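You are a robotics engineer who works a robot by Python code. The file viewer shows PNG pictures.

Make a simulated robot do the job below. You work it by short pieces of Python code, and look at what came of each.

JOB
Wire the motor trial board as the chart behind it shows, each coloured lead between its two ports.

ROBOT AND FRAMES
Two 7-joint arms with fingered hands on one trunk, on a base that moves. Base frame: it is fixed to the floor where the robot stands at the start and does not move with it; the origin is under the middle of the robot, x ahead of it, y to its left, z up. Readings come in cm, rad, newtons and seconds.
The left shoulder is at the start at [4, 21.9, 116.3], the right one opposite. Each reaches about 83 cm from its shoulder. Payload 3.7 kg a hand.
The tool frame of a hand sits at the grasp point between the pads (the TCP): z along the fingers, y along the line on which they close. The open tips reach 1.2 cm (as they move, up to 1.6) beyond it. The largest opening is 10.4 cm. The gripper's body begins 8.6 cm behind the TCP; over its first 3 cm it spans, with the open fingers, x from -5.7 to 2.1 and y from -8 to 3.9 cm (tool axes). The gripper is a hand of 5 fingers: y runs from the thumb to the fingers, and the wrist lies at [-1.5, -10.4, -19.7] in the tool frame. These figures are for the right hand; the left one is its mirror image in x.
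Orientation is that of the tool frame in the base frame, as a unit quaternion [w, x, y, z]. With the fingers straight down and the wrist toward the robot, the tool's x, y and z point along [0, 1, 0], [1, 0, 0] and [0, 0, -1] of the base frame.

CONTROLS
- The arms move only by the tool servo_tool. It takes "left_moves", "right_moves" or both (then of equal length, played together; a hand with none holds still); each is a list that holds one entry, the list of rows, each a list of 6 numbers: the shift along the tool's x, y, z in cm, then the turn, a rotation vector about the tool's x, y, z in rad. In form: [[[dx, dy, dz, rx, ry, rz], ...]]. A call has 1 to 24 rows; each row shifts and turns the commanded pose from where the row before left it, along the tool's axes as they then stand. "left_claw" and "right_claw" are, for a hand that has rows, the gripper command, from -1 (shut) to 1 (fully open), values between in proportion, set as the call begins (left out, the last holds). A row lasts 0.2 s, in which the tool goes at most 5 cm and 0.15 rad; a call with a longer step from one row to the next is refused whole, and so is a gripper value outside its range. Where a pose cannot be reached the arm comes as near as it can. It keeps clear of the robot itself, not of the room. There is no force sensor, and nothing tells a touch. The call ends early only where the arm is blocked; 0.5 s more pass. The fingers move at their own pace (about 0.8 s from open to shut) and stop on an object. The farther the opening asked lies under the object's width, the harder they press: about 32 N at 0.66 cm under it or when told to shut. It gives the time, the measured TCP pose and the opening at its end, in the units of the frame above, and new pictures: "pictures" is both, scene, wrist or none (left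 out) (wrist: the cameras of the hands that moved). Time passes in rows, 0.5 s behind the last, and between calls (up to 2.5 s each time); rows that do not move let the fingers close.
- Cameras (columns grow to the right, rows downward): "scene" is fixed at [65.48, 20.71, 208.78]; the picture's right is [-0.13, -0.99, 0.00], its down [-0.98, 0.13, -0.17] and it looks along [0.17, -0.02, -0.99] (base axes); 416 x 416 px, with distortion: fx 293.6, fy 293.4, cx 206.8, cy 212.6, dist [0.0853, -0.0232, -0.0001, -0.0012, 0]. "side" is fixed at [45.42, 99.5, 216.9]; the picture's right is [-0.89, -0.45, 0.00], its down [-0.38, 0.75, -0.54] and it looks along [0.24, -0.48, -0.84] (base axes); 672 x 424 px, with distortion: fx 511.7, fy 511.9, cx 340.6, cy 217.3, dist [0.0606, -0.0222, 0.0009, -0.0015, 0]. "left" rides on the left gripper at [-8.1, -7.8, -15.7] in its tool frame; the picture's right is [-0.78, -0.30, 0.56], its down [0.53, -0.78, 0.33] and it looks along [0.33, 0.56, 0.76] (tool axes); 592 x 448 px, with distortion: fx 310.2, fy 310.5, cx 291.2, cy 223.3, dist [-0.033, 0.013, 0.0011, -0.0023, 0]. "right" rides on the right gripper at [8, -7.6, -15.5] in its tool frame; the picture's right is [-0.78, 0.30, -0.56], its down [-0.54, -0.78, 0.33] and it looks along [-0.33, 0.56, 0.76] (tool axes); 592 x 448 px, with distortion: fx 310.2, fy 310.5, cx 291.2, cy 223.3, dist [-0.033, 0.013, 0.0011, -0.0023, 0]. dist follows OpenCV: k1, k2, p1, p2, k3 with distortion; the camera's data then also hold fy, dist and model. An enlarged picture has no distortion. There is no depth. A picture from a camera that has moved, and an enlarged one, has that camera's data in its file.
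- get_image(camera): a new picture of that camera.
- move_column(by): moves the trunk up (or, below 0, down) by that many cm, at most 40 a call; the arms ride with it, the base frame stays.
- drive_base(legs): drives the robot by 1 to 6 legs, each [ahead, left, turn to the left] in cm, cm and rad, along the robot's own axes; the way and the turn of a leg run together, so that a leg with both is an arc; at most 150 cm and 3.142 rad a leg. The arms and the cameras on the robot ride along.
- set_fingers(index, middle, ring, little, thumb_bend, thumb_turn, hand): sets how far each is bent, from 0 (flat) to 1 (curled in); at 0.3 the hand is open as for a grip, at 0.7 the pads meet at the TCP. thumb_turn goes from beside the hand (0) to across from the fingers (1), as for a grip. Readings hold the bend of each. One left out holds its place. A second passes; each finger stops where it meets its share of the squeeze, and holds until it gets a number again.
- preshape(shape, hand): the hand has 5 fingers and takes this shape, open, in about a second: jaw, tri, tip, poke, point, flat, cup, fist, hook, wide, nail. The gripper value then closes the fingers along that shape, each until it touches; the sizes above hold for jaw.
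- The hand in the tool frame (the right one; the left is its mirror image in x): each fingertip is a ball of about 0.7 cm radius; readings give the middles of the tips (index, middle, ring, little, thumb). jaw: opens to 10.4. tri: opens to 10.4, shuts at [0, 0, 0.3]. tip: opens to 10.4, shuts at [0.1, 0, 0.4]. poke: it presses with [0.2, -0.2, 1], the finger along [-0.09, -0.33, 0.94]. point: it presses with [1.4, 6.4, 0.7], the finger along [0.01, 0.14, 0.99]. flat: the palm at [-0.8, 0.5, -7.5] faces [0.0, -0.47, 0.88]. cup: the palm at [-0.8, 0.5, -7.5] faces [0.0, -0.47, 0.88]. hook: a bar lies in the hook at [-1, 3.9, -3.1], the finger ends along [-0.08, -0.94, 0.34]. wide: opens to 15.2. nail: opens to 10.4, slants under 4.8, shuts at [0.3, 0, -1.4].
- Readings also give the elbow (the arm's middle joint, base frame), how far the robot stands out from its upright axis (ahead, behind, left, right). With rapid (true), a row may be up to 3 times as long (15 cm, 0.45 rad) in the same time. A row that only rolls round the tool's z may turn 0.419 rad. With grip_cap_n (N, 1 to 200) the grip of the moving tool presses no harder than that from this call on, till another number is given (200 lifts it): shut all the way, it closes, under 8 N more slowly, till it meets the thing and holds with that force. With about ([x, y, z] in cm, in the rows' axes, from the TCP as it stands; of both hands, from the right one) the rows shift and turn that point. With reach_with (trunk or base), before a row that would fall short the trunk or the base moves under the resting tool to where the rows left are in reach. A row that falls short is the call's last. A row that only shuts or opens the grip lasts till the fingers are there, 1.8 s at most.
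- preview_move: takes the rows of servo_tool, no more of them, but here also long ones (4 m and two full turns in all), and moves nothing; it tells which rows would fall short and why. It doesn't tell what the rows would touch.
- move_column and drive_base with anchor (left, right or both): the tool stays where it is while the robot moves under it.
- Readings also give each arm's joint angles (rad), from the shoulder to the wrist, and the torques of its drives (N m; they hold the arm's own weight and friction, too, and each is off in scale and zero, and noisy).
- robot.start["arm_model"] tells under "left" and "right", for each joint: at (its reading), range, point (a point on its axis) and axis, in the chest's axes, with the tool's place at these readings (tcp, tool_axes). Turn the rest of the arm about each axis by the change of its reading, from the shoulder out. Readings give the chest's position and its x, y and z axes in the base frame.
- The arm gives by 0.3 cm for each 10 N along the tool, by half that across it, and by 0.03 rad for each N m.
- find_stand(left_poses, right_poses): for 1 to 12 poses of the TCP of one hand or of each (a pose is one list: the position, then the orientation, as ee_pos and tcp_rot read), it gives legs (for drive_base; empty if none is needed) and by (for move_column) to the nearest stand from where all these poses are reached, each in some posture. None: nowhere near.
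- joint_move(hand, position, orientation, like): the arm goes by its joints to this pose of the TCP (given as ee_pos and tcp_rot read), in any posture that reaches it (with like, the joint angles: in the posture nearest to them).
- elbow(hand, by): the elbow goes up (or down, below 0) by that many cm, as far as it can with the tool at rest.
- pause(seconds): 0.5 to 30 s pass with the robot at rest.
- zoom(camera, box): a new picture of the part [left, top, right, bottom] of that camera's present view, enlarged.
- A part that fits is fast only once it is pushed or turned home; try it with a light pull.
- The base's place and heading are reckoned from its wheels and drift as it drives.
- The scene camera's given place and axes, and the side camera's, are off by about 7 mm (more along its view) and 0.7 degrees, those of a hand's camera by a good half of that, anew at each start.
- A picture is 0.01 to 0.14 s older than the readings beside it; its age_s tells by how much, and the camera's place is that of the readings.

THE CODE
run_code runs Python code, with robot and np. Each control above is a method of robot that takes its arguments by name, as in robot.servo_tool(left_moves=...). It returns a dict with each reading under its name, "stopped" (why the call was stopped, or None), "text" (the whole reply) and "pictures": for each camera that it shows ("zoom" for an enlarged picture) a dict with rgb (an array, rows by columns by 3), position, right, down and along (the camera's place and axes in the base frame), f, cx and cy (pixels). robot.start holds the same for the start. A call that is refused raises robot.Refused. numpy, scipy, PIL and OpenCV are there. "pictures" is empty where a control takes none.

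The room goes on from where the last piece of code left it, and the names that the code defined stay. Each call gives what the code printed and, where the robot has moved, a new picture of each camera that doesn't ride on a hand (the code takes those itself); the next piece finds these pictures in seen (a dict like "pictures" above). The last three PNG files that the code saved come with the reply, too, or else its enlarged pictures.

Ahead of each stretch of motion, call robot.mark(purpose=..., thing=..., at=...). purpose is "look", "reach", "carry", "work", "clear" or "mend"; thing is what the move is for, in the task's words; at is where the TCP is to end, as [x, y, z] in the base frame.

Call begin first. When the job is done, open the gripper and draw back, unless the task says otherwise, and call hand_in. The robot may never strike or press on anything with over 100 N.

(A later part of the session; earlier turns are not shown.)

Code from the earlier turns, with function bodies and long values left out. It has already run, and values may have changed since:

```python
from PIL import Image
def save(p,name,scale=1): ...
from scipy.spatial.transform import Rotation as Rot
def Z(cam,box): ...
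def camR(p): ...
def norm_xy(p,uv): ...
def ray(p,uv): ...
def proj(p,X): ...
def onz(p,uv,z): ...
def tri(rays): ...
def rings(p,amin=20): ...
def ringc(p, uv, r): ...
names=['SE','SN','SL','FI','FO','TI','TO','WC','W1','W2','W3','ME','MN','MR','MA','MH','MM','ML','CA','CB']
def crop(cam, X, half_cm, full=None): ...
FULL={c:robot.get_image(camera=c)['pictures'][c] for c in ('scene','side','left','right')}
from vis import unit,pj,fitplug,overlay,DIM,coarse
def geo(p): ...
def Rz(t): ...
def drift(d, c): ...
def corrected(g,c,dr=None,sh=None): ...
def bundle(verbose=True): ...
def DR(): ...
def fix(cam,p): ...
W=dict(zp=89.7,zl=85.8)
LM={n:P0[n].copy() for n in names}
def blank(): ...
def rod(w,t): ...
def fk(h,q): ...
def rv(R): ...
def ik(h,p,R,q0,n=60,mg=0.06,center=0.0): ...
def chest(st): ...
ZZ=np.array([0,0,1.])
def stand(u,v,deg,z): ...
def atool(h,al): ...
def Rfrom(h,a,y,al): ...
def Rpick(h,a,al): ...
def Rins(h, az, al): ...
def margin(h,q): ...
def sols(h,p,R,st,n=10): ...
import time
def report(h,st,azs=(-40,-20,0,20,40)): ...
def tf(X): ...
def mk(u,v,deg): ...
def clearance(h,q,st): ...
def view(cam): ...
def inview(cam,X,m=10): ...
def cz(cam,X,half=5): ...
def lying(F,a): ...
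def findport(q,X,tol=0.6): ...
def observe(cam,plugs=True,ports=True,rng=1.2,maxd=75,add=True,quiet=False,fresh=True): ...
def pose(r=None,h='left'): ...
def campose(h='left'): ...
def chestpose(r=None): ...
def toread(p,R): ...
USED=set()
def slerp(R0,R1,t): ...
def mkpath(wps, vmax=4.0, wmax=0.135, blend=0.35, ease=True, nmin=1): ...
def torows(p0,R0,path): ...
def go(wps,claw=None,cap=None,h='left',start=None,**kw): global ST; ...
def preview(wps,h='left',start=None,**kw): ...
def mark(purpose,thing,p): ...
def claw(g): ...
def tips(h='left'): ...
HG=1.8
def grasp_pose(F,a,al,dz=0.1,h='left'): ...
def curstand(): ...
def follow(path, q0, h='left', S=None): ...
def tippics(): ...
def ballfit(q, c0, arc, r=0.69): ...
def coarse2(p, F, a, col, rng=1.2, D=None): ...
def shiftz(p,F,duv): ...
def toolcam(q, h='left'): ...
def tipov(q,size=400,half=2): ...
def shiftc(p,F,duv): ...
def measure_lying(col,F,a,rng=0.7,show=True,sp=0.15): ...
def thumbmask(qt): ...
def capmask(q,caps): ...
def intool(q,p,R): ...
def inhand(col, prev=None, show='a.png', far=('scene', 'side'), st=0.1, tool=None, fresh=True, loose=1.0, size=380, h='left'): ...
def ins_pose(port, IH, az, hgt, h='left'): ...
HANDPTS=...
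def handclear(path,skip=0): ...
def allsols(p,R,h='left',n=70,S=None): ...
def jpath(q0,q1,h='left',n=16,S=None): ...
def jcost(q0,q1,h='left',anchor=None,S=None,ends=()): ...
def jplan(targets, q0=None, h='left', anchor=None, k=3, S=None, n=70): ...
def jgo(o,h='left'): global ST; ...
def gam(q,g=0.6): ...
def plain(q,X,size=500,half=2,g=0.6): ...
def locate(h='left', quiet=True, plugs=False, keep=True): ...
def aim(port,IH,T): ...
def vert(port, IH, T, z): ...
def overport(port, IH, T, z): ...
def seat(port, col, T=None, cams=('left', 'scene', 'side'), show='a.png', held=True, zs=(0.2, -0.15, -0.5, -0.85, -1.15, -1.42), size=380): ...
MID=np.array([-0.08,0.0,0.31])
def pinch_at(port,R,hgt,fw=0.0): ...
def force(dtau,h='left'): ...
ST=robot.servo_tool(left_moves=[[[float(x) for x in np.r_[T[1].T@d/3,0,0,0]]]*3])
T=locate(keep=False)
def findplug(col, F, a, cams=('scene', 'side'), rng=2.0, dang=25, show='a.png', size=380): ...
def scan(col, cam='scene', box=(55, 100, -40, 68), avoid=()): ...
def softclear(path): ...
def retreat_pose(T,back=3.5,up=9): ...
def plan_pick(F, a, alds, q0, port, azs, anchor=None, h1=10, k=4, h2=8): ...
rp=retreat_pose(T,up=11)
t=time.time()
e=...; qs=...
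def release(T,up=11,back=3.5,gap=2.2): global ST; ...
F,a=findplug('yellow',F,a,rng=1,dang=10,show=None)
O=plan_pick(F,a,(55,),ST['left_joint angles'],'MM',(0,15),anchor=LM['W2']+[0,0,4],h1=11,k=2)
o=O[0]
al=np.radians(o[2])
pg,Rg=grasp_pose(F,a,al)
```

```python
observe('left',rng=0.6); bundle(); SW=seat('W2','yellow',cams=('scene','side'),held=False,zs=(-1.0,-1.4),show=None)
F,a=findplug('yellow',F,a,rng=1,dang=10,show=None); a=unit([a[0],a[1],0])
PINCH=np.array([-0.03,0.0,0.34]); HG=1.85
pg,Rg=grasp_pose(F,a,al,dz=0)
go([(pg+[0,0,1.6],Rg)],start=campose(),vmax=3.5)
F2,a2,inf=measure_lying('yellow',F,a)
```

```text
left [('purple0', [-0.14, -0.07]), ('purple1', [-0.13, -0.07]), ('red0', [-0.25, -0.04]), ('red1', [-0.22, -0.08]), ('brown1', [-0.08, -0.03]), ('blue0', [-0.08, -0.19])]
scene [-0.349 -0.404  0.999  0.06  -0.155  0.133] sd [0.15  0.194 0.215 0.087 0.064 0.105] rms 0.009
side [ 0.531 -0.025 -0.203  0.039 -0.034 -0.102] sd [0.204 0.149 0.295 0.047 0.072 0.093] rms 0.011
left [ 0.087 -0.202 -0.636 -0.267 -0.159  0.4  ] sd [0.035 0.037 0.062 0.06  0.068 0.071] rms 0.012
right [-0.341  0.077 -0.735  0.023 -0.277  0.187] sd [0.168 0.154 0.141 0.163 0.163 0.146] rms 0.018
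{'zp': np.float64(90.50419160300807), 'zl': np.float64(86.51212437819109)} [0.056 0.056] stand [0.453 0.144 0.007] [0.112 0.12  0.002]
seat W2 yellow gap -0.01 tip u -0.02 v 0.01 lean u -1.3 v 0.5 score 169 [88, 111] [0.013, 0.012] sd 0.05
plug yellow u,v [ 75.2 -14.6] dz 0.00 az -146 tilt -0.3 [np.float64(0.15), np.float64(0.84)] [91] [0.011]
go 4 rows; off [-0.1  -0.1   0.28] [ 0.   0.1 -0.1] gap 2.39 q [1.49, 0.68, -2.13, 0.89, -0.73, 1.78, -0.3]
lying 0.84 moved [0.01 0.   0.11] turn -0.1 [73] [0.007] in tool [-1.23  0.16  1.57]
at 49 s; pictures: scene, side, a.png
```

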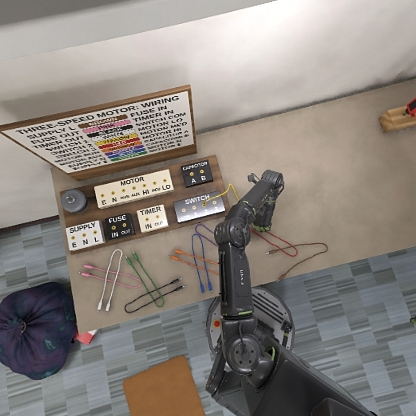

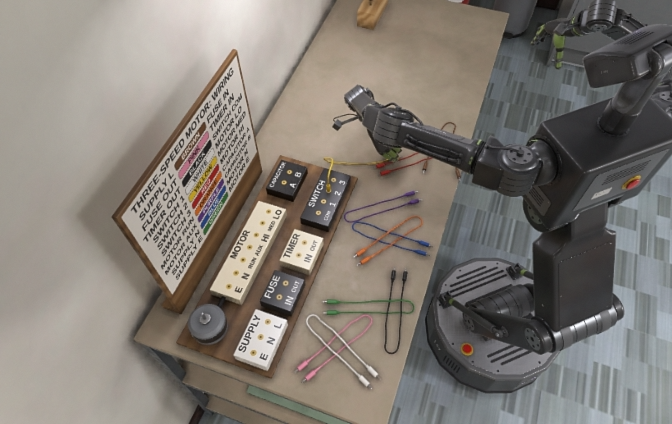

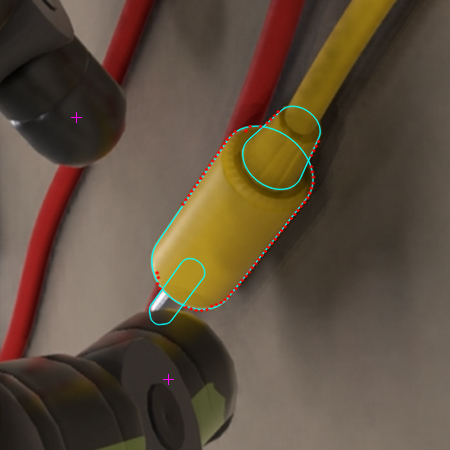

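```python
def pick(col,F2,a2,dz=-0.2,lift=7):
    global ST
    pg,Rg=grasp_pose(F2,a2,al,dz=dz); tq=np.array(ST['left_joint torques'])
    go([(pg,Rg)],start=campose(),vmax=0.8); print('touch force',force(np.array(ST['left_joint torques'])-tq))
    view('left'); print('down off',(campose()[0]-pg).round(2))
    ST=robot.servo_tool(left_moves=[[[0]*6]],left_claw=-1,grip_cap_n=200); print('gap',ST['left_finger_gap'])
    return pg,Rg
pg,Rg=pick('yellow',F2,a2)
mark('carry','yellow lead, second plug',LM['MM']+[0,0,2])
go([(pg+[0,0,1.5],Rg),(pg+[0,0,8],Rg)],start=(pg,Rg),vmax=2); print(tips())
IH=inhand('yellow'); save(FULL['left'],'b.png')
```

```text
go 4 rows; off [-0.05  0.3   0.48] [ 0.1 -0.2  0. ] gap 2.3 q [1.45, 0.66, -2.13, 0.85, -0.74, 1.78, -0.34]
touch force [ 1.6  0.9 14.2]
down off [0.05 0.41 0.24]
gap 1.54
go 5 rows; off [ 0.03  0.46 -0.07] [ 0.4 -0.3 -0. ] gap 1.26 q [1.63, 0.75, -2.14, 1.03, -0.73, 1.84, -0.22]
(array([0.  , 1.05, 0.33]), array([ 0.  , -0.91,  0.08]))
inhand al 60.4 yaw -1.0 h 2.08 off -0.42 y -0.08 tip [2.83 0.13 2.3 ] T [0. 0. 0.] ['left'] [78] [0.01] [0.08 0.08 0.12 0.01 0.04]
at 52 s; pictures: scene, side, a.png, b.png
```

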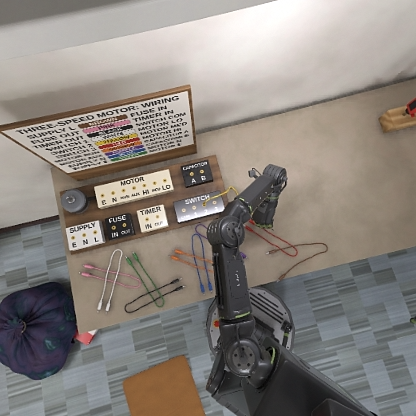

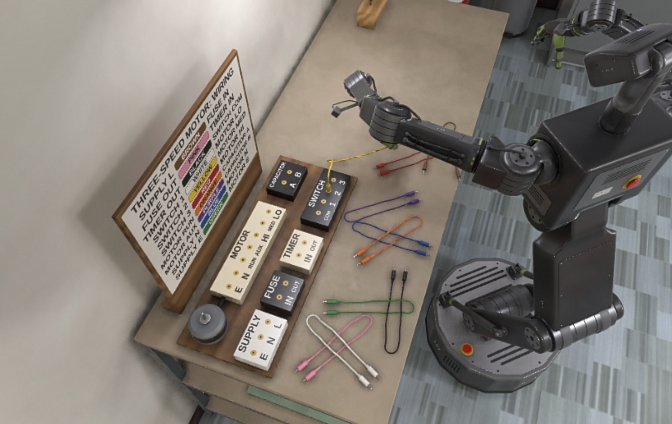

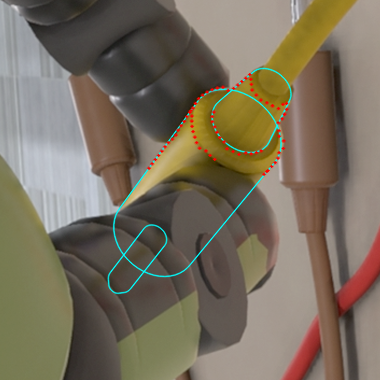

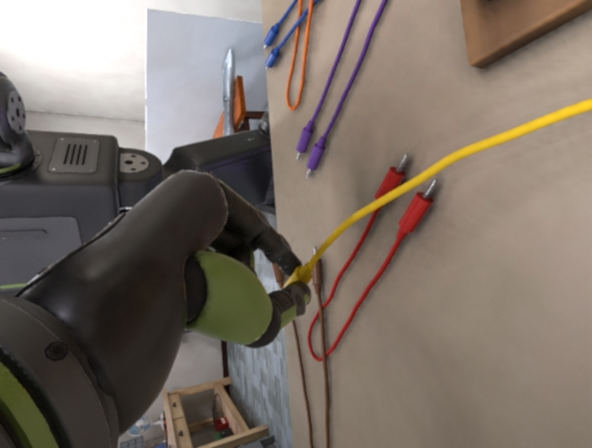

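```python
s=open('hand.py').read().replace("mid=(ti+th)/2+[0,0.2,0]","mid=(ti+th)/2*[1,0.6,1]+[0,0.1,0]").replace("F0=mid+HG*a0+0.1*np","F0=mid+HG*a0+0.3*np").replace("((mid-F)@n)/0.25","((mid-F)@n+0.3)/0.2"); open('hand.py','w').write(s); exec(s)
def carry_plan(port,IH,azs,anchor,hs=(7,),k=4):
    O=jplan([((az,h2),ins_pose(port,IH,az,h2),[ins_pose(port,IH,az,z) for z in(3,-1.0)]+[ins_pose(port,(MID+1.8*atool('left',0.8),atool('left',0.8)),az,-2.4)]) for az in azs for h2 in hs],anchor=anchor,k=k)
    print('soft',softclear(jpath(np.array(ST['left_joint angles']),O[0][3])).round(1),'hard at port',handclear([ins_pose(port,IH,O[0][2][0],-1.0)],1).round(1)); return O
O=carry_plan('MM',IH,(-15,0,15,30),LM['W2']+[0,0,4],hs=(6,10),k=6)
for p,R in jpath(np.array(ST['left_joint angles']),O[0][3],n=9): print(tf(p).round(),p[2].round(),(R@IH[1]).round(1),end=' | ')
blank()
```

```text
9.06 (30, 10) [1.93, 1.25, -2.48, 1.23, -2.31, 1.67, 0.23] {'L': 50.0, 'rot': 95.0, 'dev': 5.3, 'sink': 1.5, 'hc': 1.3, 'ac': 12.7, 'mg': 0.08, 'over': 0.0, 'top': 104.0}
9.53 (15, 10) [2.09, 1.49, -2.49, 1.49, -2.63, 1.59, 0.09] {'L': 50.0, 'rot': 97.0, 'dev': 4.8, 'sink': 1.0, 'hc': 1.2, 'ac': 13.3, 'mg': 0.08, 'over': 0.0, 'top': 104.0}
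11.55 (15, 6) [1.92, 1.42, -2.49, 1.43, -2.57, 1.51, 0.23] {'L': 49.0, 'rot': 98.0, 'dev': 5.0, 'sink': 2.5, 'hc': 0.2, 'ac': 9.5, 'mg': 0.08, 'over': 0.0, 'top': 100.0}
12.29 (30, 6) [1.78, 1.21, -2.46, 1.17, -2.26, 1.59, 0.31] {'L': 49.0, 'rot': 96.0, 'dev': 5.5, 'sink': 3.1, 'hc': -0.3, 'ac': 9.2, 'mg': 0.11, 'over': 0.0, 'top': 100.0}
21.41 (-15, 6) [-0.5, 0.94, 0.66, 1.64, -0.02, -1.07, 2.45] {'L': 98.0, 'rot': 291.0, 'dev': 19.8, 'sink': 4.4, 'hc': 2.9, 'ac': 2.3, 'mg': 0.54, 'over': 8.4, 'top': 100.0}
21.91 (-15, 10) [0.38, 1.87, -1.08, 1.69, 0.3, -0.97, -2.91] {'L': 70.0, 'rot': 215.0, 'dev': 14.9, 'sink': 4.8, 'hc': -1.3, 'ac': 0.8, 'mg': 0.06, 'over': 0.0, 'top': 104.0}
soft -1.1 hard at port [0.1]
[ 77. -13.] 95.0 [-0.7 -0.7  0.1] | [82. -8.] 94.0 [-0.7 -0.7 -0.2] | [86. -2.] 93.0 [-0.7 -0.6 -0.4] | [90.  3.] 94.0 [-0.6 -0.6 -0.6] | [94.  8.] 95.0 [-0.5 -0.5 -0.7] | [98. 13.] 97.0 [-0.4 -0.4 -0.8] | [101.  18.] 99.0 [-0.3 -0.2 -0.9] | [103.  22.] 102.0 [-0.1 -0.1 -1. ] | [105.  25.] 104.0 [ 0. -0. -1.] |
at 52 s; pictures: z.png
```

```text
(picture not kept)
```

```python
def arc(T0,T1,top,fr=(0.25,0.75),side=0,down=4):
    (p0,R0),(p1,R1)=T0,T1; out=[]
    for f,fR in zip((0.15,0.8),fr):
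        p=p0+(p1-p0)*f; p[2]=top; p+=side*unit(np.cross(ZZ,p1-p0)); out.append((p,slerp(R0,R1,fR)))
    return out+[(p1+[0,0,down],R1),T1]
def tryarc(T0,T1,top,ends=(),q0=None,prev=True,**kw):
    wp=arc(T0,T1,top,**kw); path=mkpath([T0]+wp+list(ends)); qs,e=follow(path,ST['left_joint angles'] if q0 is None else q0)
    ok=preview(wp+list(ends),start=T0)['text'].split('\n')[0] if prev else ''
    n=len(mkpath([T0]+wp))
    print(n,'e %.3f'%e,qs[-1].round(2),'mg %.2f hc %.1f soft %.1f'%(margin('left',qs[-1]),handclear(path[1:n-2],1).min(),softclear(path[:n-4])),ok[:200]); return wp,ok.startswith('every')
T=campose(); FAKE=(MID+1.8*atool('left',np.radians(45)),atool('left',np.radians(45))); res={}
for az in(0,15,30):
    res[az]=tryarc(T,ins_pose('MM',IH,az,0.8),106,ends=[ins_pose('MM',IH,az,-1),ins_pose('MM',FAKE,az,-2.4)],fr=(0.1,0.85))
blank()
```

```text
19 e 0.000 [ 1.41  1.49 -2.06  1.35 -2.54  1.16 -0.05] mg 0.33 hc 5.6 soft 7.3 every row is in reach
18 e 0.000 [ 1.43  1.33 -2.08  1.18 -2.34  1.33  0.03] mg 0.49 hc 8.3 soft 7.3 every row is in reach
18 e 0.000 [ 1.39  1.16 -2.08  0.9  -2.11  1.44  0.05] mg 0.49 hc 6.0 soft 7.3 every row is in reach
at 52 s; pictures: scene, side, z.png
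```

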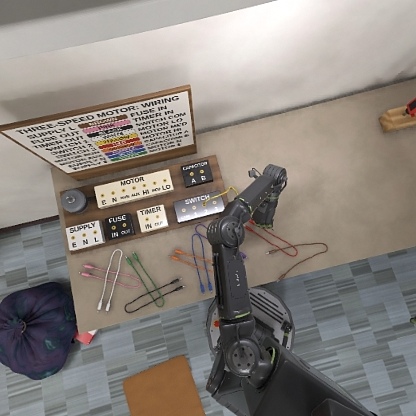

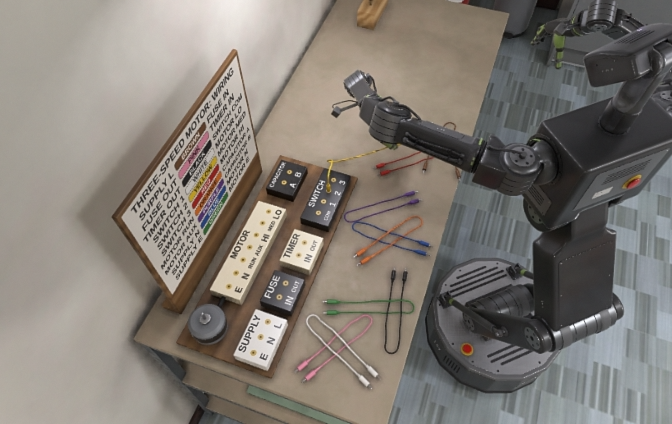

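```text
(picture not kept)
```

```python
az=0; port='MM'; col='yellow'
go(arc(T,ins_pose(port,IH,az,1.1),106,fr=(0.1,0.85)),start=T); print(tips())
T=locate(); IH2=inhand(col,prev=IH,tool=T,fresh=False,st=0.02,loose=2.5,sdep=0.12); aim(port,IH2,T); save(FULL['left'],'b.png')
```

```text
go 18 rows; off [-0.26  0.12  0.03] [ 0.   0.2 -0.1] gap 0.01 q [1.68, 1.55, -2.34, 1.51, -2.82, 1.27, 0.25]
(array([-0.4 , -0.82, -0.01]), array([ 0.6 ,  0.39, -0.16]))
locate ['SE', 'SN', 'SL', 'FI', 'FO', 'TI', 'ME', 'MN', 'MR', 'ML'] corr [-0.1  -0.07  0.05] sd [0.01 0.02 0.02] res 0.4
inhand al 60.3 yaw 0.5 h 2.04 off -0.66 y 0.09 tip [2.78 0.09 2.2 ] T [0. 0. 0.] ['left'] [] [] [0.21 0.3  0.33 0.15 0.15]
aim MM tip-port u -0.30 v -0.19 z 1.20  lean u -0.3 v 1.6
at 57 s; pictures: scene, side, a.png, b.png
```

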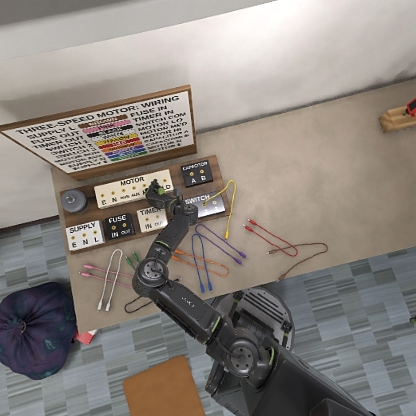

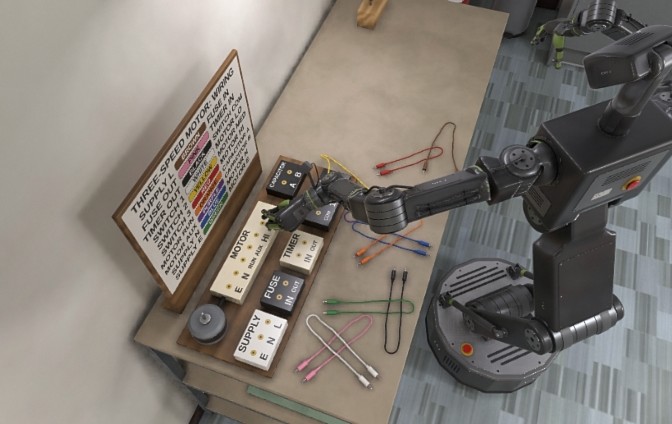

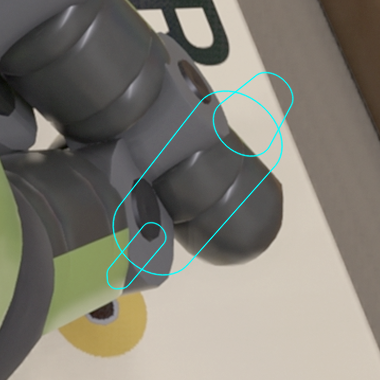

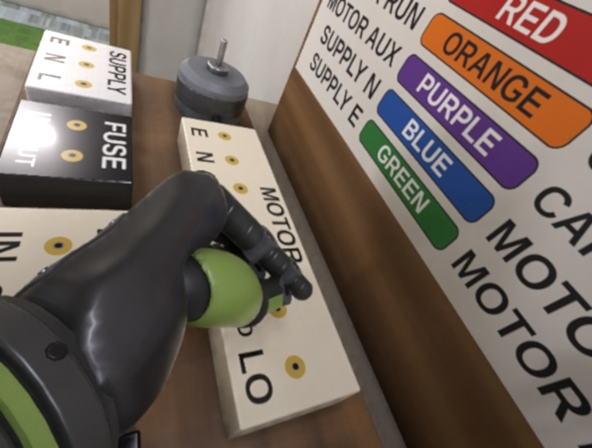

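```python
F,a=scan('yellow',box=(60,86,-20,25))[0]; F,a=findplug('yellow',F,a); a=unit([a[0],a[1],0])
save(Z('scene',[190,170,280,260]),'b.png',1.5)
for ald in(45,50,55,60,65):
    pg,Rg=grasp_pose(F,a,np.radians(ald)); X=pg+Rg@HANDPTS[1,:3]; o=allsols(pg,Rg,n=40)
    print(ald,handclear([(pg,Rg)],1).round(1),'cam',tf(X).round(1),X[2].round(1),max([margin('left',q) for q in o]+[-1]))
```

```text
scan yellow 0.82 [75.9  2.8] 160.0
scan yellow 0.49 [80.4  1.3] 340.0
plug yellow u,v [76.1  3. ] dz -0.00 az 155 tilt 0.1 [np.float64(0.92), np.float64(0.1)] [73] [0.029]
45 [1.] cam [ 90.7 -13.4] 92.8 0.2491399527877982
50 [1.5] cam [ 90.1 -13.1] 94.4 0.16149001665285123
55 [2.] cam [ 89.5 -12.8] 95.9 0.23135562973930845
60 [2.2] cam [ 88.7 -12.4] 97.3 0.27595733627493124
65 [2.3] cam [ 87.8 -12. ] 98.7 0.2506377666076358
at 57 s; pictures: a.png, b.png
```

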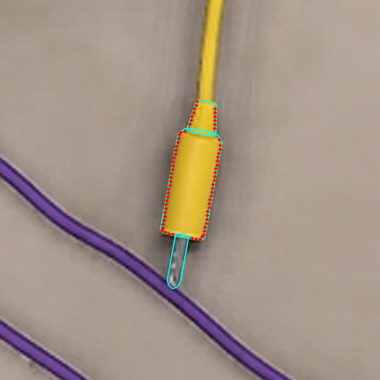

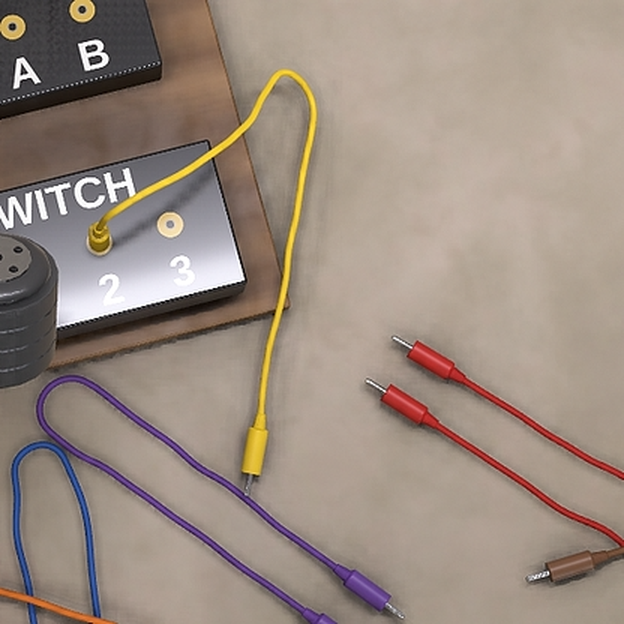

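```python
al=np.radians(46); T=campose(); pg,Rg=grasp_pose(F,a,al,dz=0)
wp,ok=tryarc(T,(pg+[0,0,1.8],Rg),106,ends=[(pg,Rg)],fr=(0.1,0.85),down=6)
if ok:
    mark('mend','yellow lead, second plug',pg); go(wp,claw=claw(2.1),start=T)
    observe('left',rng=0.5); F2,a2,inf=measure_lying('yellow',F,a); print(tips())
```

```text
20 e 0.056 [ 1.54  0.78 -2.29  1.25 -1.37  1.82 -1.06] mg 0.18 hc 5.5 soft 2.7 left hand would fall short: row 18, 19, 20 (row 18: joint 1, 2 at its end (1 is at the shoulder); short by 1.1 cm and 0.017 rad; another posture of the arm reaches the last pose; with reach_with the r
at 57 s; pictures: scene, side
```

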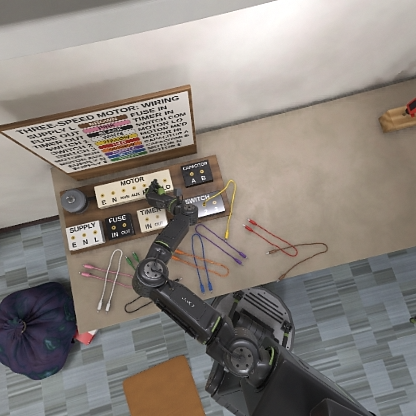

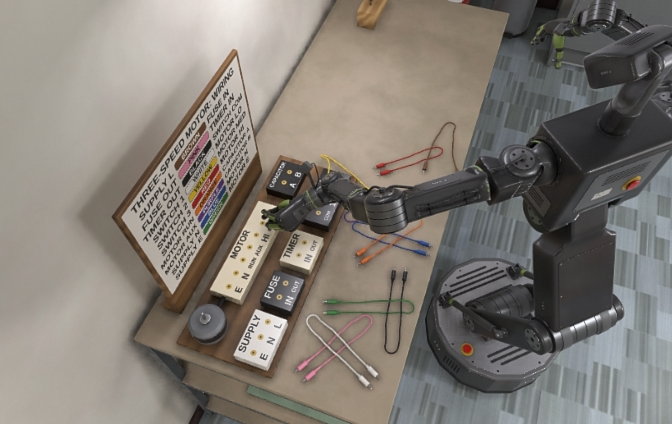

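```python
mark('mend','yellow lead, second plug',pg)
rp=retreat_pose(T,back=3,up=12); go(rp,claw=claw(2.1),start=T,vmax=3.5)
O=plan_pick(F,a,(46,),ST['left_joint angles'],'MM',(0,15),anchor=LM['W2']+[0,0,4],h1=13,k=3,h2=12); o=O[0]
if softclear(jpath(np.array(ST['left_joint angles']),o[3]))>0 and o[1]['rot']<170:
    jgo(o); view('left'); observe('left',rng=0.5,fresh=False)
    r=preview([(pg,Rg)],start=campose()); print(r['text'].split('\n')[0])
    if r['text'].startswith('every'):
        go([(pg+[0,0,1.8],Rg)],start=campose(),vmax=3.5); F2,a2,inf=measure_lying('yellow',F,a); print(tips())
```

```text
go 5 rows; off [-0.11  0.11  0.13] [-0.1  0.1  0.1] gap 2.2 q [1.74, 1.81, -1.93, 1.81, -2.84, 1.5, -0.18]
38.8 al 46 [-1.0, 2.5, 0.3, 1.5, -1.0, 1.8, -1.2] L=70 rot=118 dev=17.7 sink=0 hc=11.6 ac=15.7 mg=0.03 over=0 top=116 soft 6.2 
     -> az 0 [0.5, 1.7, -0.8, 1.5, -2.5, 1.4, -0.3] L=44 rot=96 dev=6.8 sink=0 hc=9.8 ac=15.8 mg=0.23 over=0 top=110
47.4 al 46 [-1.1, 2.4, 0.4, 1.5, 2.1, -1.8, 2.0] L=81 rot=348 dev=21.8 sink=0 hc=4.8 ac=16.1 mg=0.03 over=0 top=125 soft 3.8 
     -> az 0 [-0.4, 1.3, 0.5, 1.5, 0.3, -1.6, 2.5] L=37 rot=93 dev=3.2 sink=0 hc=6.6 ac=16.9 mg=0.33 over=0 top=106
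54.0 al 46 [1.0, -0.3, 0.9, 1.5, 1.2, 1.9, -2.7] L=164 rot=410 dev=48.6 sink=0 hc=11.6 ac=10.4 mg=0.09 over=0 top=145 soft 6.2 
     -> az 15 [1.0, 0.3, 1.1, 1.4, 1.8, 1.1, -1.6] L=38 rot=97 dev=4.4 sink=1.4 hc=3.8 ac=5.4 mg=0.65 over=0 top=106
jgo off [ 0.06  0.12 -0.04] q [-1.02, 2.48, 0.31, 1.49, -1.04, 1.77, -1.15] gap 2.2 t 64.5
left [('FI', [-0.12, 0.42]), ('FO', [-0.11, 0.34]), ('TI', [-0.1, 0.24]), ('TO', [-0.1, 0.2]), ('WC', [-0.05, 0.15]), ('W3', [-0.08, 0.13]), ('black1', [-0.09, 0.18]), ('orange0', [-0.14, 0.23]), ('orange1', [-0.1, 0.17]), ('purple0', [0.01, 0.17]), ('purple1', [0.02, 0.17]), ('blue0', [-0.04, 0.18])]
left hand would fall short: row 3, 4, 5 (row 3: joint 1, 2 at its end (1 is at the shoulder); short by 2.3 cm and 0.0 rad; another posture of the arm reaches the last pose; with reach_with the robot looks for a place from which the rows are in reach)
at 65 s; pictures: scene, side, 512_zoom.png, 513_zoom.png, 514_zoom.png
```

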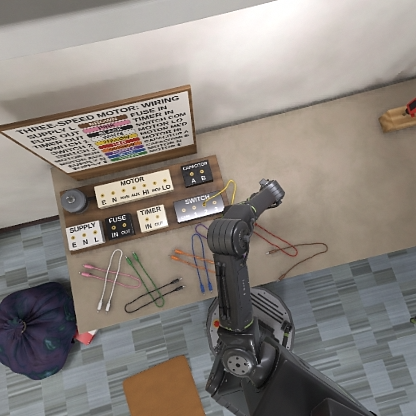

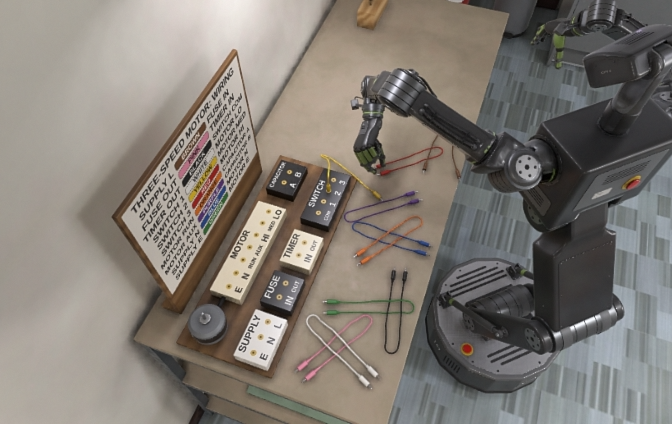

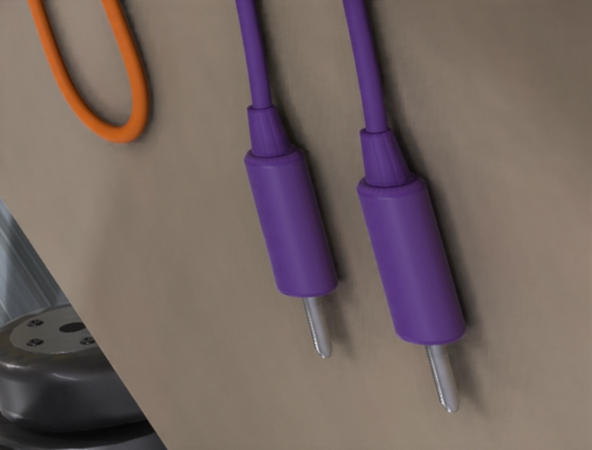

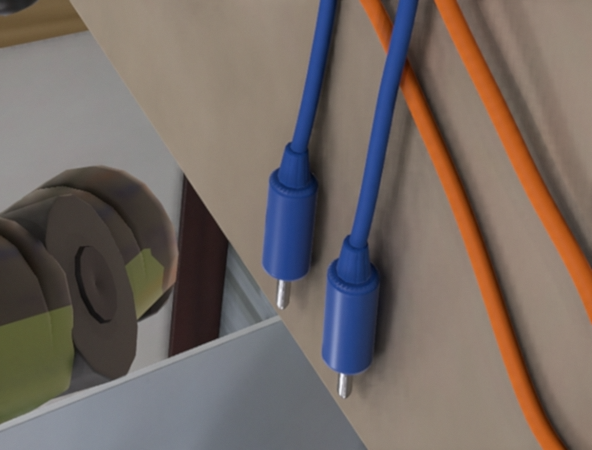

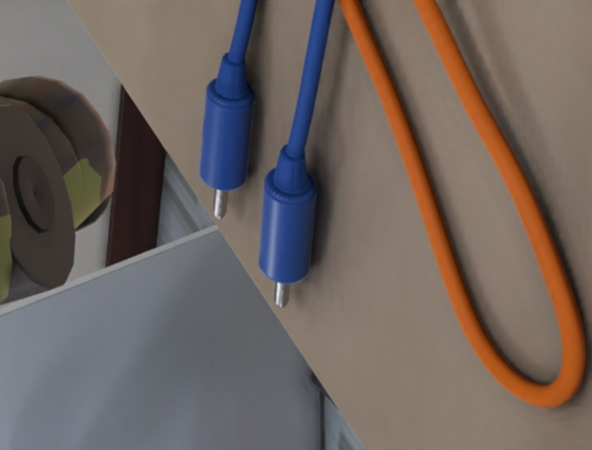

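```python
bundle(verbose=False)
q0=np.array(ST['left_joint angles'])
for ald in(46,52):
    pg,Rg=grasp_pose(F,a,np.radians(ald),dz=0)
    O=jplan([((ald,h1),(pg+[0,0,h1],Rg),[(pg+[0,0,h1/2],Rg),(pg,Rg)]) for h1 in(3,6)],k=2,n=120)
    print('soft',softclear(jpath(q0,O[0][3])))
S=curstand(); pg,Rg=grasp_pose(F,a,al,dz=0); T=campose()
for dzc in(6,9,11):
    S2=S[:3]+(S[3]-dzc,); qs,e=follow(mkpath([(T[0]-[0,0,dzc],T[1]),(pg,Rg)]),q0,S=S2); print(dzc,e,qs[-1],margin('left',qs[-1]))
    for az in(0,15,30):
        p1,R1=ins_pose('MM',FAKE,az,1); wp=arc((pg,Rg),(p1,R1),104,fr=(0.15,0.85)); q2,e=follow(mkpath([(pg,Rg)]+wp+[(p1-[0,0,3.5],R1)]),qs[-1],S=S2); print('    ',az,round(e,3),q2[-1],round(margin('left',q2[-1]),2))
blank()
```

```text
24.36 (46, 6) [0.85, -0.23, 0.93, 1.39, 1.36, 1.93, -2.6] {'L': 109.0, 'rot': 369.0, 'dev': 26.4, 'sink': 0.0, 'hc': 4.9, 'ac': 5.5, 'mg': 0.08, 'over': 0.0, 'top': 134.0}
26.09 (46, 3) [0.81, -0.21, 0.92, 1.34, 1.43, 1.93, -2.53] {'L': 113.0, 'rot': 369.0, 'dev': 27.6, 'sink': 0.0, 'hc': 2.6, 'ac': 4.9, 'mg': 0.08, 'over': 0.0, 'top': 134.0}
soft 0.49212975957029803
23.87 (52, 6) [0.8, -0.24, 0.86, 1.5, 1.45, 1.93, -2.59] {'L': 108.0, 'rot': 369.0, 'dev': 26.0, 'sink': 0.0, 'hc': 5.8, 'ac': 4.9, 'mg': 0.08, 'over': 0.0, 'top': 133.0}
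25.01 (52, 3) [0.75, -0.22, 0.85, 1.45, 1.52, 1.93, -2.51] {'L': 112.0, 'rot': 369.0, 'dev': 27.0, 'sink': 0.0, 'hc': 2.8, 'ac': 4.7, 'mg': 0.08, 'over': 0.0, 'top': 133.0}
soft 2.1384386308088437
6 0.07397061615878482 [-1.122  2.536  0.211  1.496 -0.989  1.543 -1.145] 0.029999999999999805
     0 0.019 [-0.509  1.824 -0.23   1.454 -2.337  1.1    0.   ] 0.53
     15 0.022 [-0.915  2.057 -0.057  1.294 -1.937  1.122  0.136] 0.24
     30 0.074 [-1.122  2.014  0.33   1.051 -1.897  1.402  0.12 ] 0.03
9 0.007125435166135165 [-1.122  2.536  0.255  1.446 -0.992  1.651 -1.168] 0.029999999999999805
     0 0.0 [-0.344  1.874 -0.36   1.49  -2.286  1.109 -0.042] 0.58
     15 0.0 [-0.771  2.055 -0.122  1.332 -1.938  1.166  0.083] 0.38
     30 0.0 [-1.042  2.186 -0.01   1.078 -1.591  1.258  0.07 ] 0.11
11 2.718954517266731e-09 [-1.091  2.487  0.316  1.459 -1.038  1.732 -1.149] 0.061164193988384685
     0 0.0 [-0.259  1.905 -0.416  1.509 -2.254  1.117 -0.076] 0.61
     15 0.0 [-0.684  2.061 -0.161  1.351 -1.933  1.192  0.047] 0.47
     30 0.0 [-0.966  2.186 -0.038  1.1   -1.601  1.287  0.047] 0.19
at 65 s; pictures: z.png
```

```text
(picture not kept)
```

```python
mark('mend','yellow lead, second plug',pg)
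ST=robot.move_column(by=-11.2); view('left'); print(campose()[0]-pg,ST['left_joint angles'])
F2,a2,inf=measure_lying('yellow',F,a); print(tips())
```

```text
[ 0.062 -0.195  1.792] [-1.025, 2.471, 0.318, 1.485, -1.044, 1.777, -1.147]
lying 0.75 moved [-0.03 -0.04 -0.01] turn 3.9 [50] [0.025] in tool [-1.17  0.24  1.73]
(array([-0.02,  1.69,  0.41]), array([-0.05, -1.86,  0.31]))
at 66 s; pictures: scene, side, a.png
```

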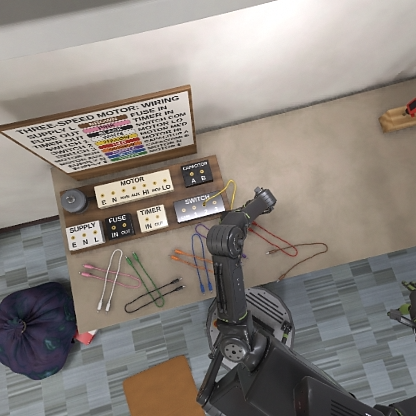

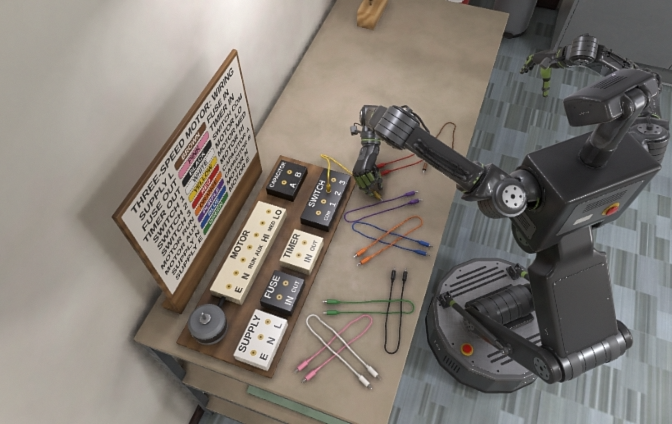

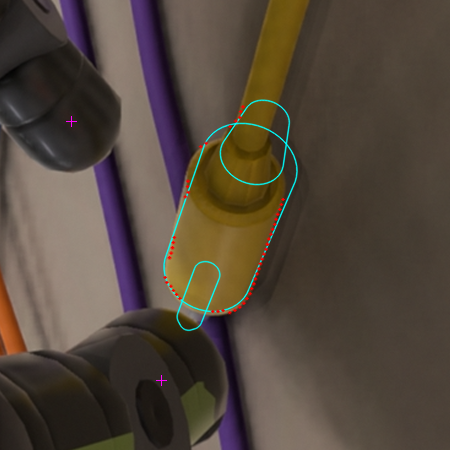

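```python
def inl(inf,F,a,t=0.025): return sum((np.abs(((spts(d[0],F+inf['T']*d[0].get('far',0),a,DIM,d[1])-d[2])*d[3]).sum(1))/d[6]<t).sum() for d in inf['dat'])
def measure_lying(col,F,a,rng=0.7,show=True,sp=0.2,angs=(0,-6,6),fresh=True):
    if fresh: view('left')
    q=cz('left',F-1.4*a,3.5); q['rims']=1; C0=F-1.4*a; best=None; p,R=campose()
    qt=toolcam(q); ti,th=tips(); q['ign']=capmask(qt,[(th,th+[-0.1,-1.3,-2.4],0.92)])
    for d in angs:
        a1=Rz(np.radians(d))@a; F1=C0+1.4*a1; duv,s=coarse2(q,F1,a1,col,rng=rng)
        try: F2,a2,inf=fitplug([q],shiftc(q,F1,duv),a1,col,prior=lambda F,b:np.r_[(b[2]-a[2])/0.02,(F-1.4*b-C0)/[sp,sp,0.12],(b-a)[:2]/0.15],wins=(.2,.15,.1,.07,.05),usepin=False)
        except Exception: continue
        sc=inl(inf,F2,a2)
        if best is None or sc>best[0]: best=(sc,F2,a2,inf,q['E'],s)
    sc,F2,a2,inf,q['E'],s=best; inf['score']=sc
    print('lying',col,round(s,2),'moved',(F2-1.4*a2-C0).round(2),'turn',np.degrees(np.cross(a,a2)[2]).round(1),'score',sc,inf['n'],inf['rms'],'in tool',(R.T@(F2-HG*a2-p)).round(2))
    inf['im']=overlay(gam(q,0.7),F2,a2,size=380,half=3.0,pts=[p+R@t for t in tips()])
    if show: Image.fromarray(inf['im']).save('a.png')
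    return F2,a2,inf
F2,a2,inf=measure_lying('yellow',F,a,angs=(0,5,10,15,20)); view('scene'); view('side'); findplug('yellow',F2,a2,cams=('side',),rng=0.5,dang=10,show='b.png')
```

```text
lying yellow 0.7 moved [-0.02  0.09 -0.01] turn 6.3 score 60 [79] [0.012] in tool [-1.14  0.29  1.75]
plug yellow u,v [76.2  2.9] dz 0.00 az 151 tilt -0.3 [np.float64(0.75)] [80] [0.011]
at 66 s; pictures: a.png, b.png
```

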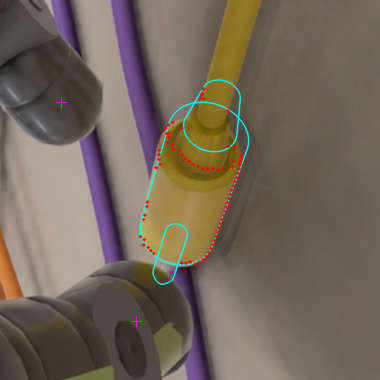

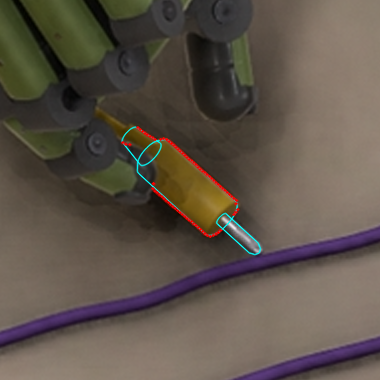

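```python
F,a=findplug('yellow',F,a,cams=('side',),rng=0.5,dang=10,show=None); a=unit([a[0],a[1],0])
F2,a2,inf=measure_lying('yellow',F,a,angs=(0,-4,-8))
```

```text
plug yellow u,v [76.2  2.9] dz 0.00 az 151 tilt -0.3 [np.float64(0.77)] [80] [0.011]
lying yellow 0.68 moved [-0.22  0.07  0.12] turn 11.2 score 60 [88] [0.016] in tool [-0.96  0.13  1.76]
at 66 s; pictures: a.png
```

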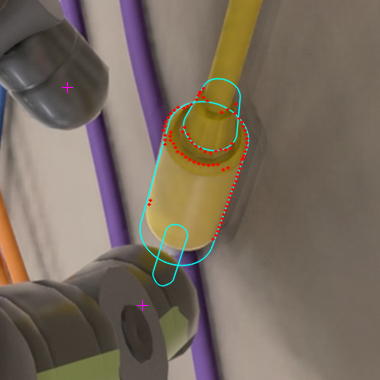

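```python
def rest(F,a): # height error of the lowest point of the body over the table
    return min(F[2],F[2]-2.76*a[2])-W['zl']
def measure_lying(col,F,a,rng=0.7,show=True,sp=0.2,angs=((0,0),(0,-8),(-6,0),(6,0)),fresh=True,far=(),sa=0.1):
    if fresh: view('left')
    q=cz('left',F-1.4*a,3.5); q['rims']=1; C0=F-1.4*a; best=None; p,R=campose()
    qt=toolcam(q); ti,th=tips(); q['ign']=capmask(qt,[(th,th+[-0.1,-1.3,-2.4],0.92)]); pics=[q]
    for c in far: pics.append(dict(cz(c,C0,4),far=1))
    for d,tl in angs:
        a1=unit(Rz(np.radians(d))@a+[0,0,np.radians(tl)]); F1=C0+1.4*a1; F1[2]-=rest(F1,a1); duv,s=coarse2(q,F1,a1,col,rng=rng)
        try: F2,a2,inf=fitplug(pics,shiftc(q,F1,duv),a1,col,st=0.12,prior=lambda F,b:np.r_[(b[2]-a[2])/sa,(F-1.4*b-C0)[:2]/sp,rest(F,b)/0.12,(b-a)[:2]/0.1],wins=(.2,.15,.1,.07,.05),usepin=False)
        except Exception: continue
        sc=inl(inf,F2,a2)
        if best is None or sc>best[0]: best=(sc,F2,a2,inf,[x['E'] for x in pics],s)
    sc,F2,a2,inf,Es,s=best; inf['score']=sc
    for x,E in zip(pics,Es): x['E']=E
    print('lying',col,round(s,2),'moved',(F2-1.4*a2-C0).round(2),'turn %.1f tilt %.1f rest %.2f'%(np.degrees(np.cross(a,a2)[2]),np.degrees(a2[2]),rest(F2,a2)),'score',sc,inf['n'],inf['rms'],'in tool',(R.T@(F2-HG*a2-p)).round(2))
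    inf['im']=np.hstack([overlay(gam(x,0.7),F2+inf['T']*x.get('far',0),a2,size=380,half=3.0,pts=[p+R@t for t in tips()]) for x in pics])
    if show: Image.fromarray(inf['im']).save('a.png')
    return F2,a2,inf
F2,a2,inf=measure_lying('yellow',F,a,angs=((0,-5),(0,-10),(0,-15)),far=('side',),sa=0.3)
```

```text
lying yellow 0.85 moved [-0.02  0.01  0.13] turn 3.7 tilt -7.1 rest -0.04 score 152 [100, 81] [0.009, 0.014] in tool [-1.07  0.07  1.56]
at 66 s; pictures: a.png
```

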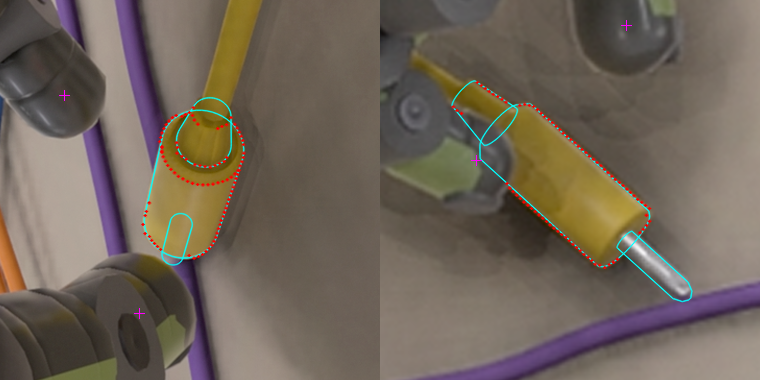

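```python
def pick(col,F2,a2,cap=7,low=0.18):
    global ST
    R=Rpick('left',a2,al); G=F2-HG*a2; zt=min(F2[2],F2[2]-2.76*a2[2]); G[2]=max(G[2]-0.05,zt+low); pg=G-R@PINCH; tq=np.array(ST['left_joint torques'])
    go([(pg,R)],start=campose(),vmax=0.8); fo=force(np.array(ST['left_joint torques'])-tq)
    view('left'); off=(campose()[0]-pg).round(2)
    ST=robot.servo_tool(left_moves=[[[0]*6]],left_claw=-1,grip_cap_n=cap); print('touch',fo,'down off',off,'gap',ST['left_finger_gap'],'t',ST['clock'])
    return (pg,R),(R.T@(F2-pg),R.T@a2)
TG,IH0=pick('yellow',F2,a2); pg,Rg=TG
mark('carry','yellow lead, second plug',LM['MM']+[0,0,2])
go([(pg+[0,0,1.5],Rg),(pg+[0,0,4],Rg)],start=TG,vmax=1.5); print(tips())
IH=inhand('yellow',prev=IH0,loose=4)
T=campose()
for az in (0,10): tryarc(T,ins_pose('MM',IH,az,1.1),104,ends=[ins_pose('MM',IH,az,-2.4)],fr=(0.15,0.85))
```

```text
go 4 rows; off [-0.16  0.12  0.17] [ 0.2  0.4 -0.2] gap 2.21 q [-1.07, 2.48, 0.32, 1.48, -1.05, 1.75, -1.15]
touch [ 1.  -0.1  2.8] down off [0.02 0.03 0.1 ] gap 0.86 t 68.2
go 4 rows; off [0.01 0.17 0.15] [ 0.1  0.2 -0.2] gap 0.33 q [-0.97, 2.47, 0.31, 1.5, -1.04, 1.82, -1.17]
(array([-0.21,  1.22,  0.56]), array([ 0.07, -1.07,  0.28]))
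inhand al 41.3 yaw -1.7 h 1.89 off -0.05 y -0.01 tip [2.07 0.03 2.94] T [-0.05  0.   -0.01] ['left', 'side'] [72, 72] [0.011, 0.009] [0.06 0.06 0.08 0.02 0.01]
16 e 0.000 [-0.33  1.94 -0.36  1.48 -2.16  1.13 -0.17] mg 0.62 hc 7.9 soft 1.5 every row is in reach
16 e 0.000 [-0.6   2.04 -0.2   1.37 -1.96  1.18 -0.08] mg 0.53 hc 7.9 soft 1.5 every row is in reach
at 69 s; pictures: scene, side, a.png
```

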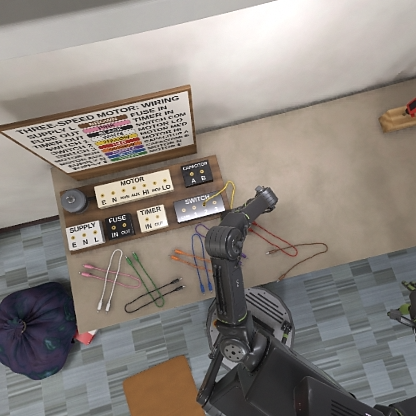

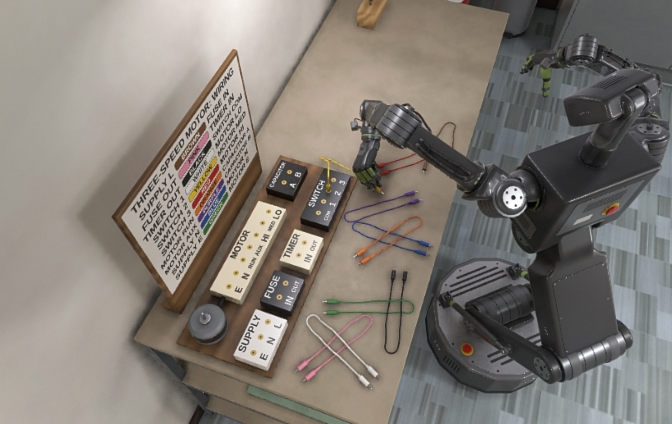

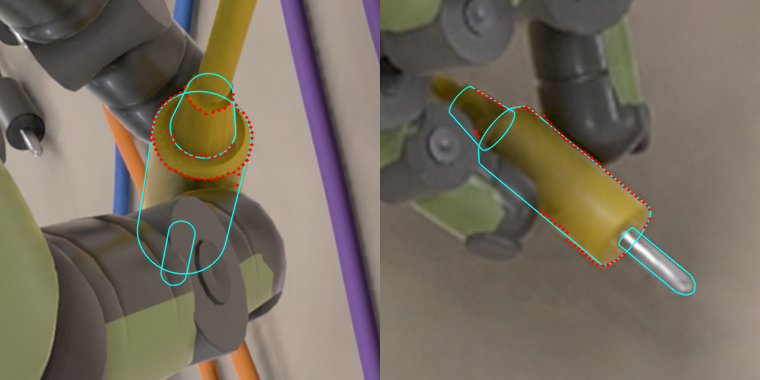

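```python
s=open('vis.py').read().replace("(dh(48)<11)&(s>.55)","(dh(47)<11)&(s>.43)").replace("(dh(358)<12)&(s>.5)","(dh(358)<12)&(s>.42)").replace("(dh(22)<10)&(s>.62)","(dh(22)<10)&(s>.52)").replace("(dh(219)<14)&(s>.45)","(dh(221)<16)&(s>.33)").replace("(dh(273)<18)&(s>.35)","(dh(275)<22)&(s>.26)").replace("(dh(127)<22)&(s>.33)","(dh(125)<24)&(s>.26)"); open('vis.py','w').write(s); _D=dict(DIM); exec(s); DIM.update(_D)
az=0
go(arc(T,ins_pose(port,IH,az,1.1),104,fr=(0.15,0.85)),start=T); print(tips())
T=locate(); IH2=inhand(col,prev=IH,tool=T,fresh=False,st=0.02,loose=2.5,sdep=0.08); aim(port,IH2,T); save(FULL['left'],'b.png')
```

```text
go 16 rows; off [-0.39  0.3   0.17] [0.1 0.  0.5] gap 0.64 q [-0.06, 1.91, -0.44, 1.52, -2.19, 1.24, -0.29]
(array([-0.14,  1.12,  0.46]), array([-0.08, -1.12,  0.29]))
locate ['SN', 'SL', 'FO', 'ME', 'MN', 'MR'] corr [-0.03 -0.14  0.06] sd [0.02 0.03 0.04] res 0.4
inhand al 40.6 yaw -1.7 h 1.89 off -0.04 y 0.03 tip [2.01 0.03 2.92] T [-0.  0. -0.] ['left', 'scene', 'side'] [88, 67, 72] [0.012, 0.018, 0.012] [0.03 0.06 0.03 0.01 0.02]
aim MM tip-port u -0.27 v 0.18 z 1.28  lean u 0.6 v 0.1
at 74 s; pictures: scene, side, a.png, b.png
```

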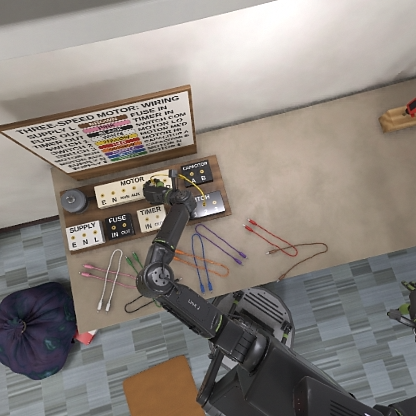

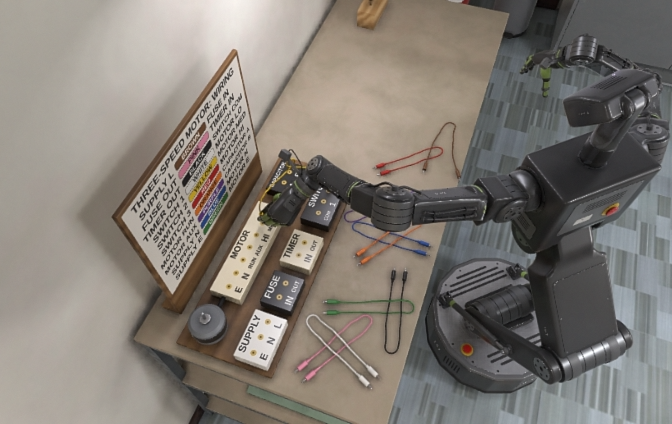

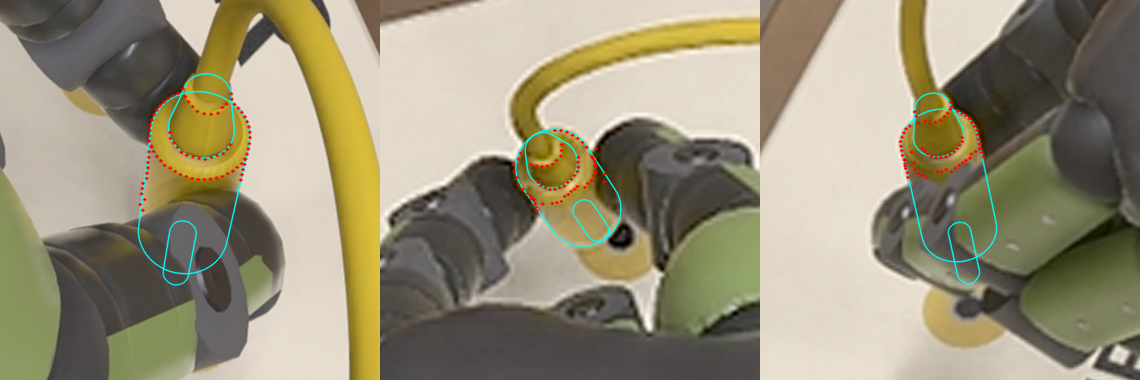

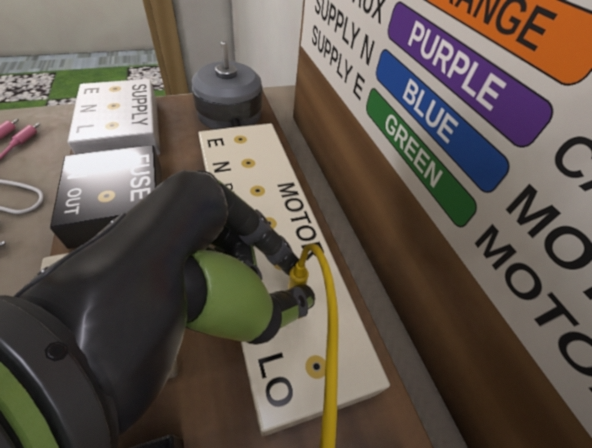

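```python
def enter(port,col,IH,T,az,depth=0.9,show='a.png'):
    mark('work',col+' lead into '+LABEL[port],ins_pose(port,IH,az,-1.42)[0]); tq=np.array(ST['left_joint torques'])
    a=T[1]@IH[1]; lean=np.degrees(np.arccos(-a[2])); w=np.cross(a,-ZZ); R=Rot.from_rotvec(unit(w)*np.radians(lean)).as_matrix()@T[1]
    go([vert(port,IH,(None,R),0.35),vert(port,IH,(None,R),-depth)],start=T,vmax=0.4,blend=0.1,ease=False); fo=force(np.array(ST['left_joint torques'])-tq)
    T=locate(keep=False); SW=seat(port,col,T,zs=(0.1,-0.4,-0.9),show=show); e=T[0]+T[1]@MID-(SW[0]-1.8*SW[1]); f=unit([T[1][0,2],T[1][1,2],0])
    print('force',fo,'pinch rel plug: fw %.2f side %.2f up %.2f'%(e@f,e@np.cross(ZZ,f),e[2])); return T,SW
LABEL=dict(SE='SUPPLY E',SN='SUPPLY N',SL='SUPPLY L',FI='FUSE IN',FO='FUSE OUT',TI='TIMER IN',TO='TIMER OUT',WC='SWITCH COM',W1='SWITCH 1',W2='SWITCH 2',W3='SWITCH 3',ME='MOTOR E',MN='MOTOR N',MR='MOTOR RUN',MA='MOTOR AUX',MH='MOTOR HI',MM='MOTOR MED',ML='MOTOR LO',CA='CAPACITOR A',CB='CAPACITOR B')
T,SW=enter(port,col,IH2,T,az)
```

```text
go 6 rows; off [0.15 0.04 0.2 ] [-0.1 -0.1  0.1] gap 0.62 q [-0.13, 1.86, -0.37, 1.48, -2.22, 1.25, -0.3]
locate ['SE', 'SN', 'SL', 'FO', 'ME', 'MN', 'MR', 'MA', 'ML'] corr [ 0.05 -0.03  0.1 ] sd [0.01 0.02 0.03] res 0.4
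seat MM yellow gap 0.90 tip u -0.03 v 0.01 lean u -2.9 v 1.0 score 184 [90, 69, 64] [0.008, 0.018, 0.012] sd 0.02
force [-1.7  0.1  5.5] pinch rel plug: fw -0.13 side -0.18 up 0.04
at 76 s; pictures: scene, side, a.png
```

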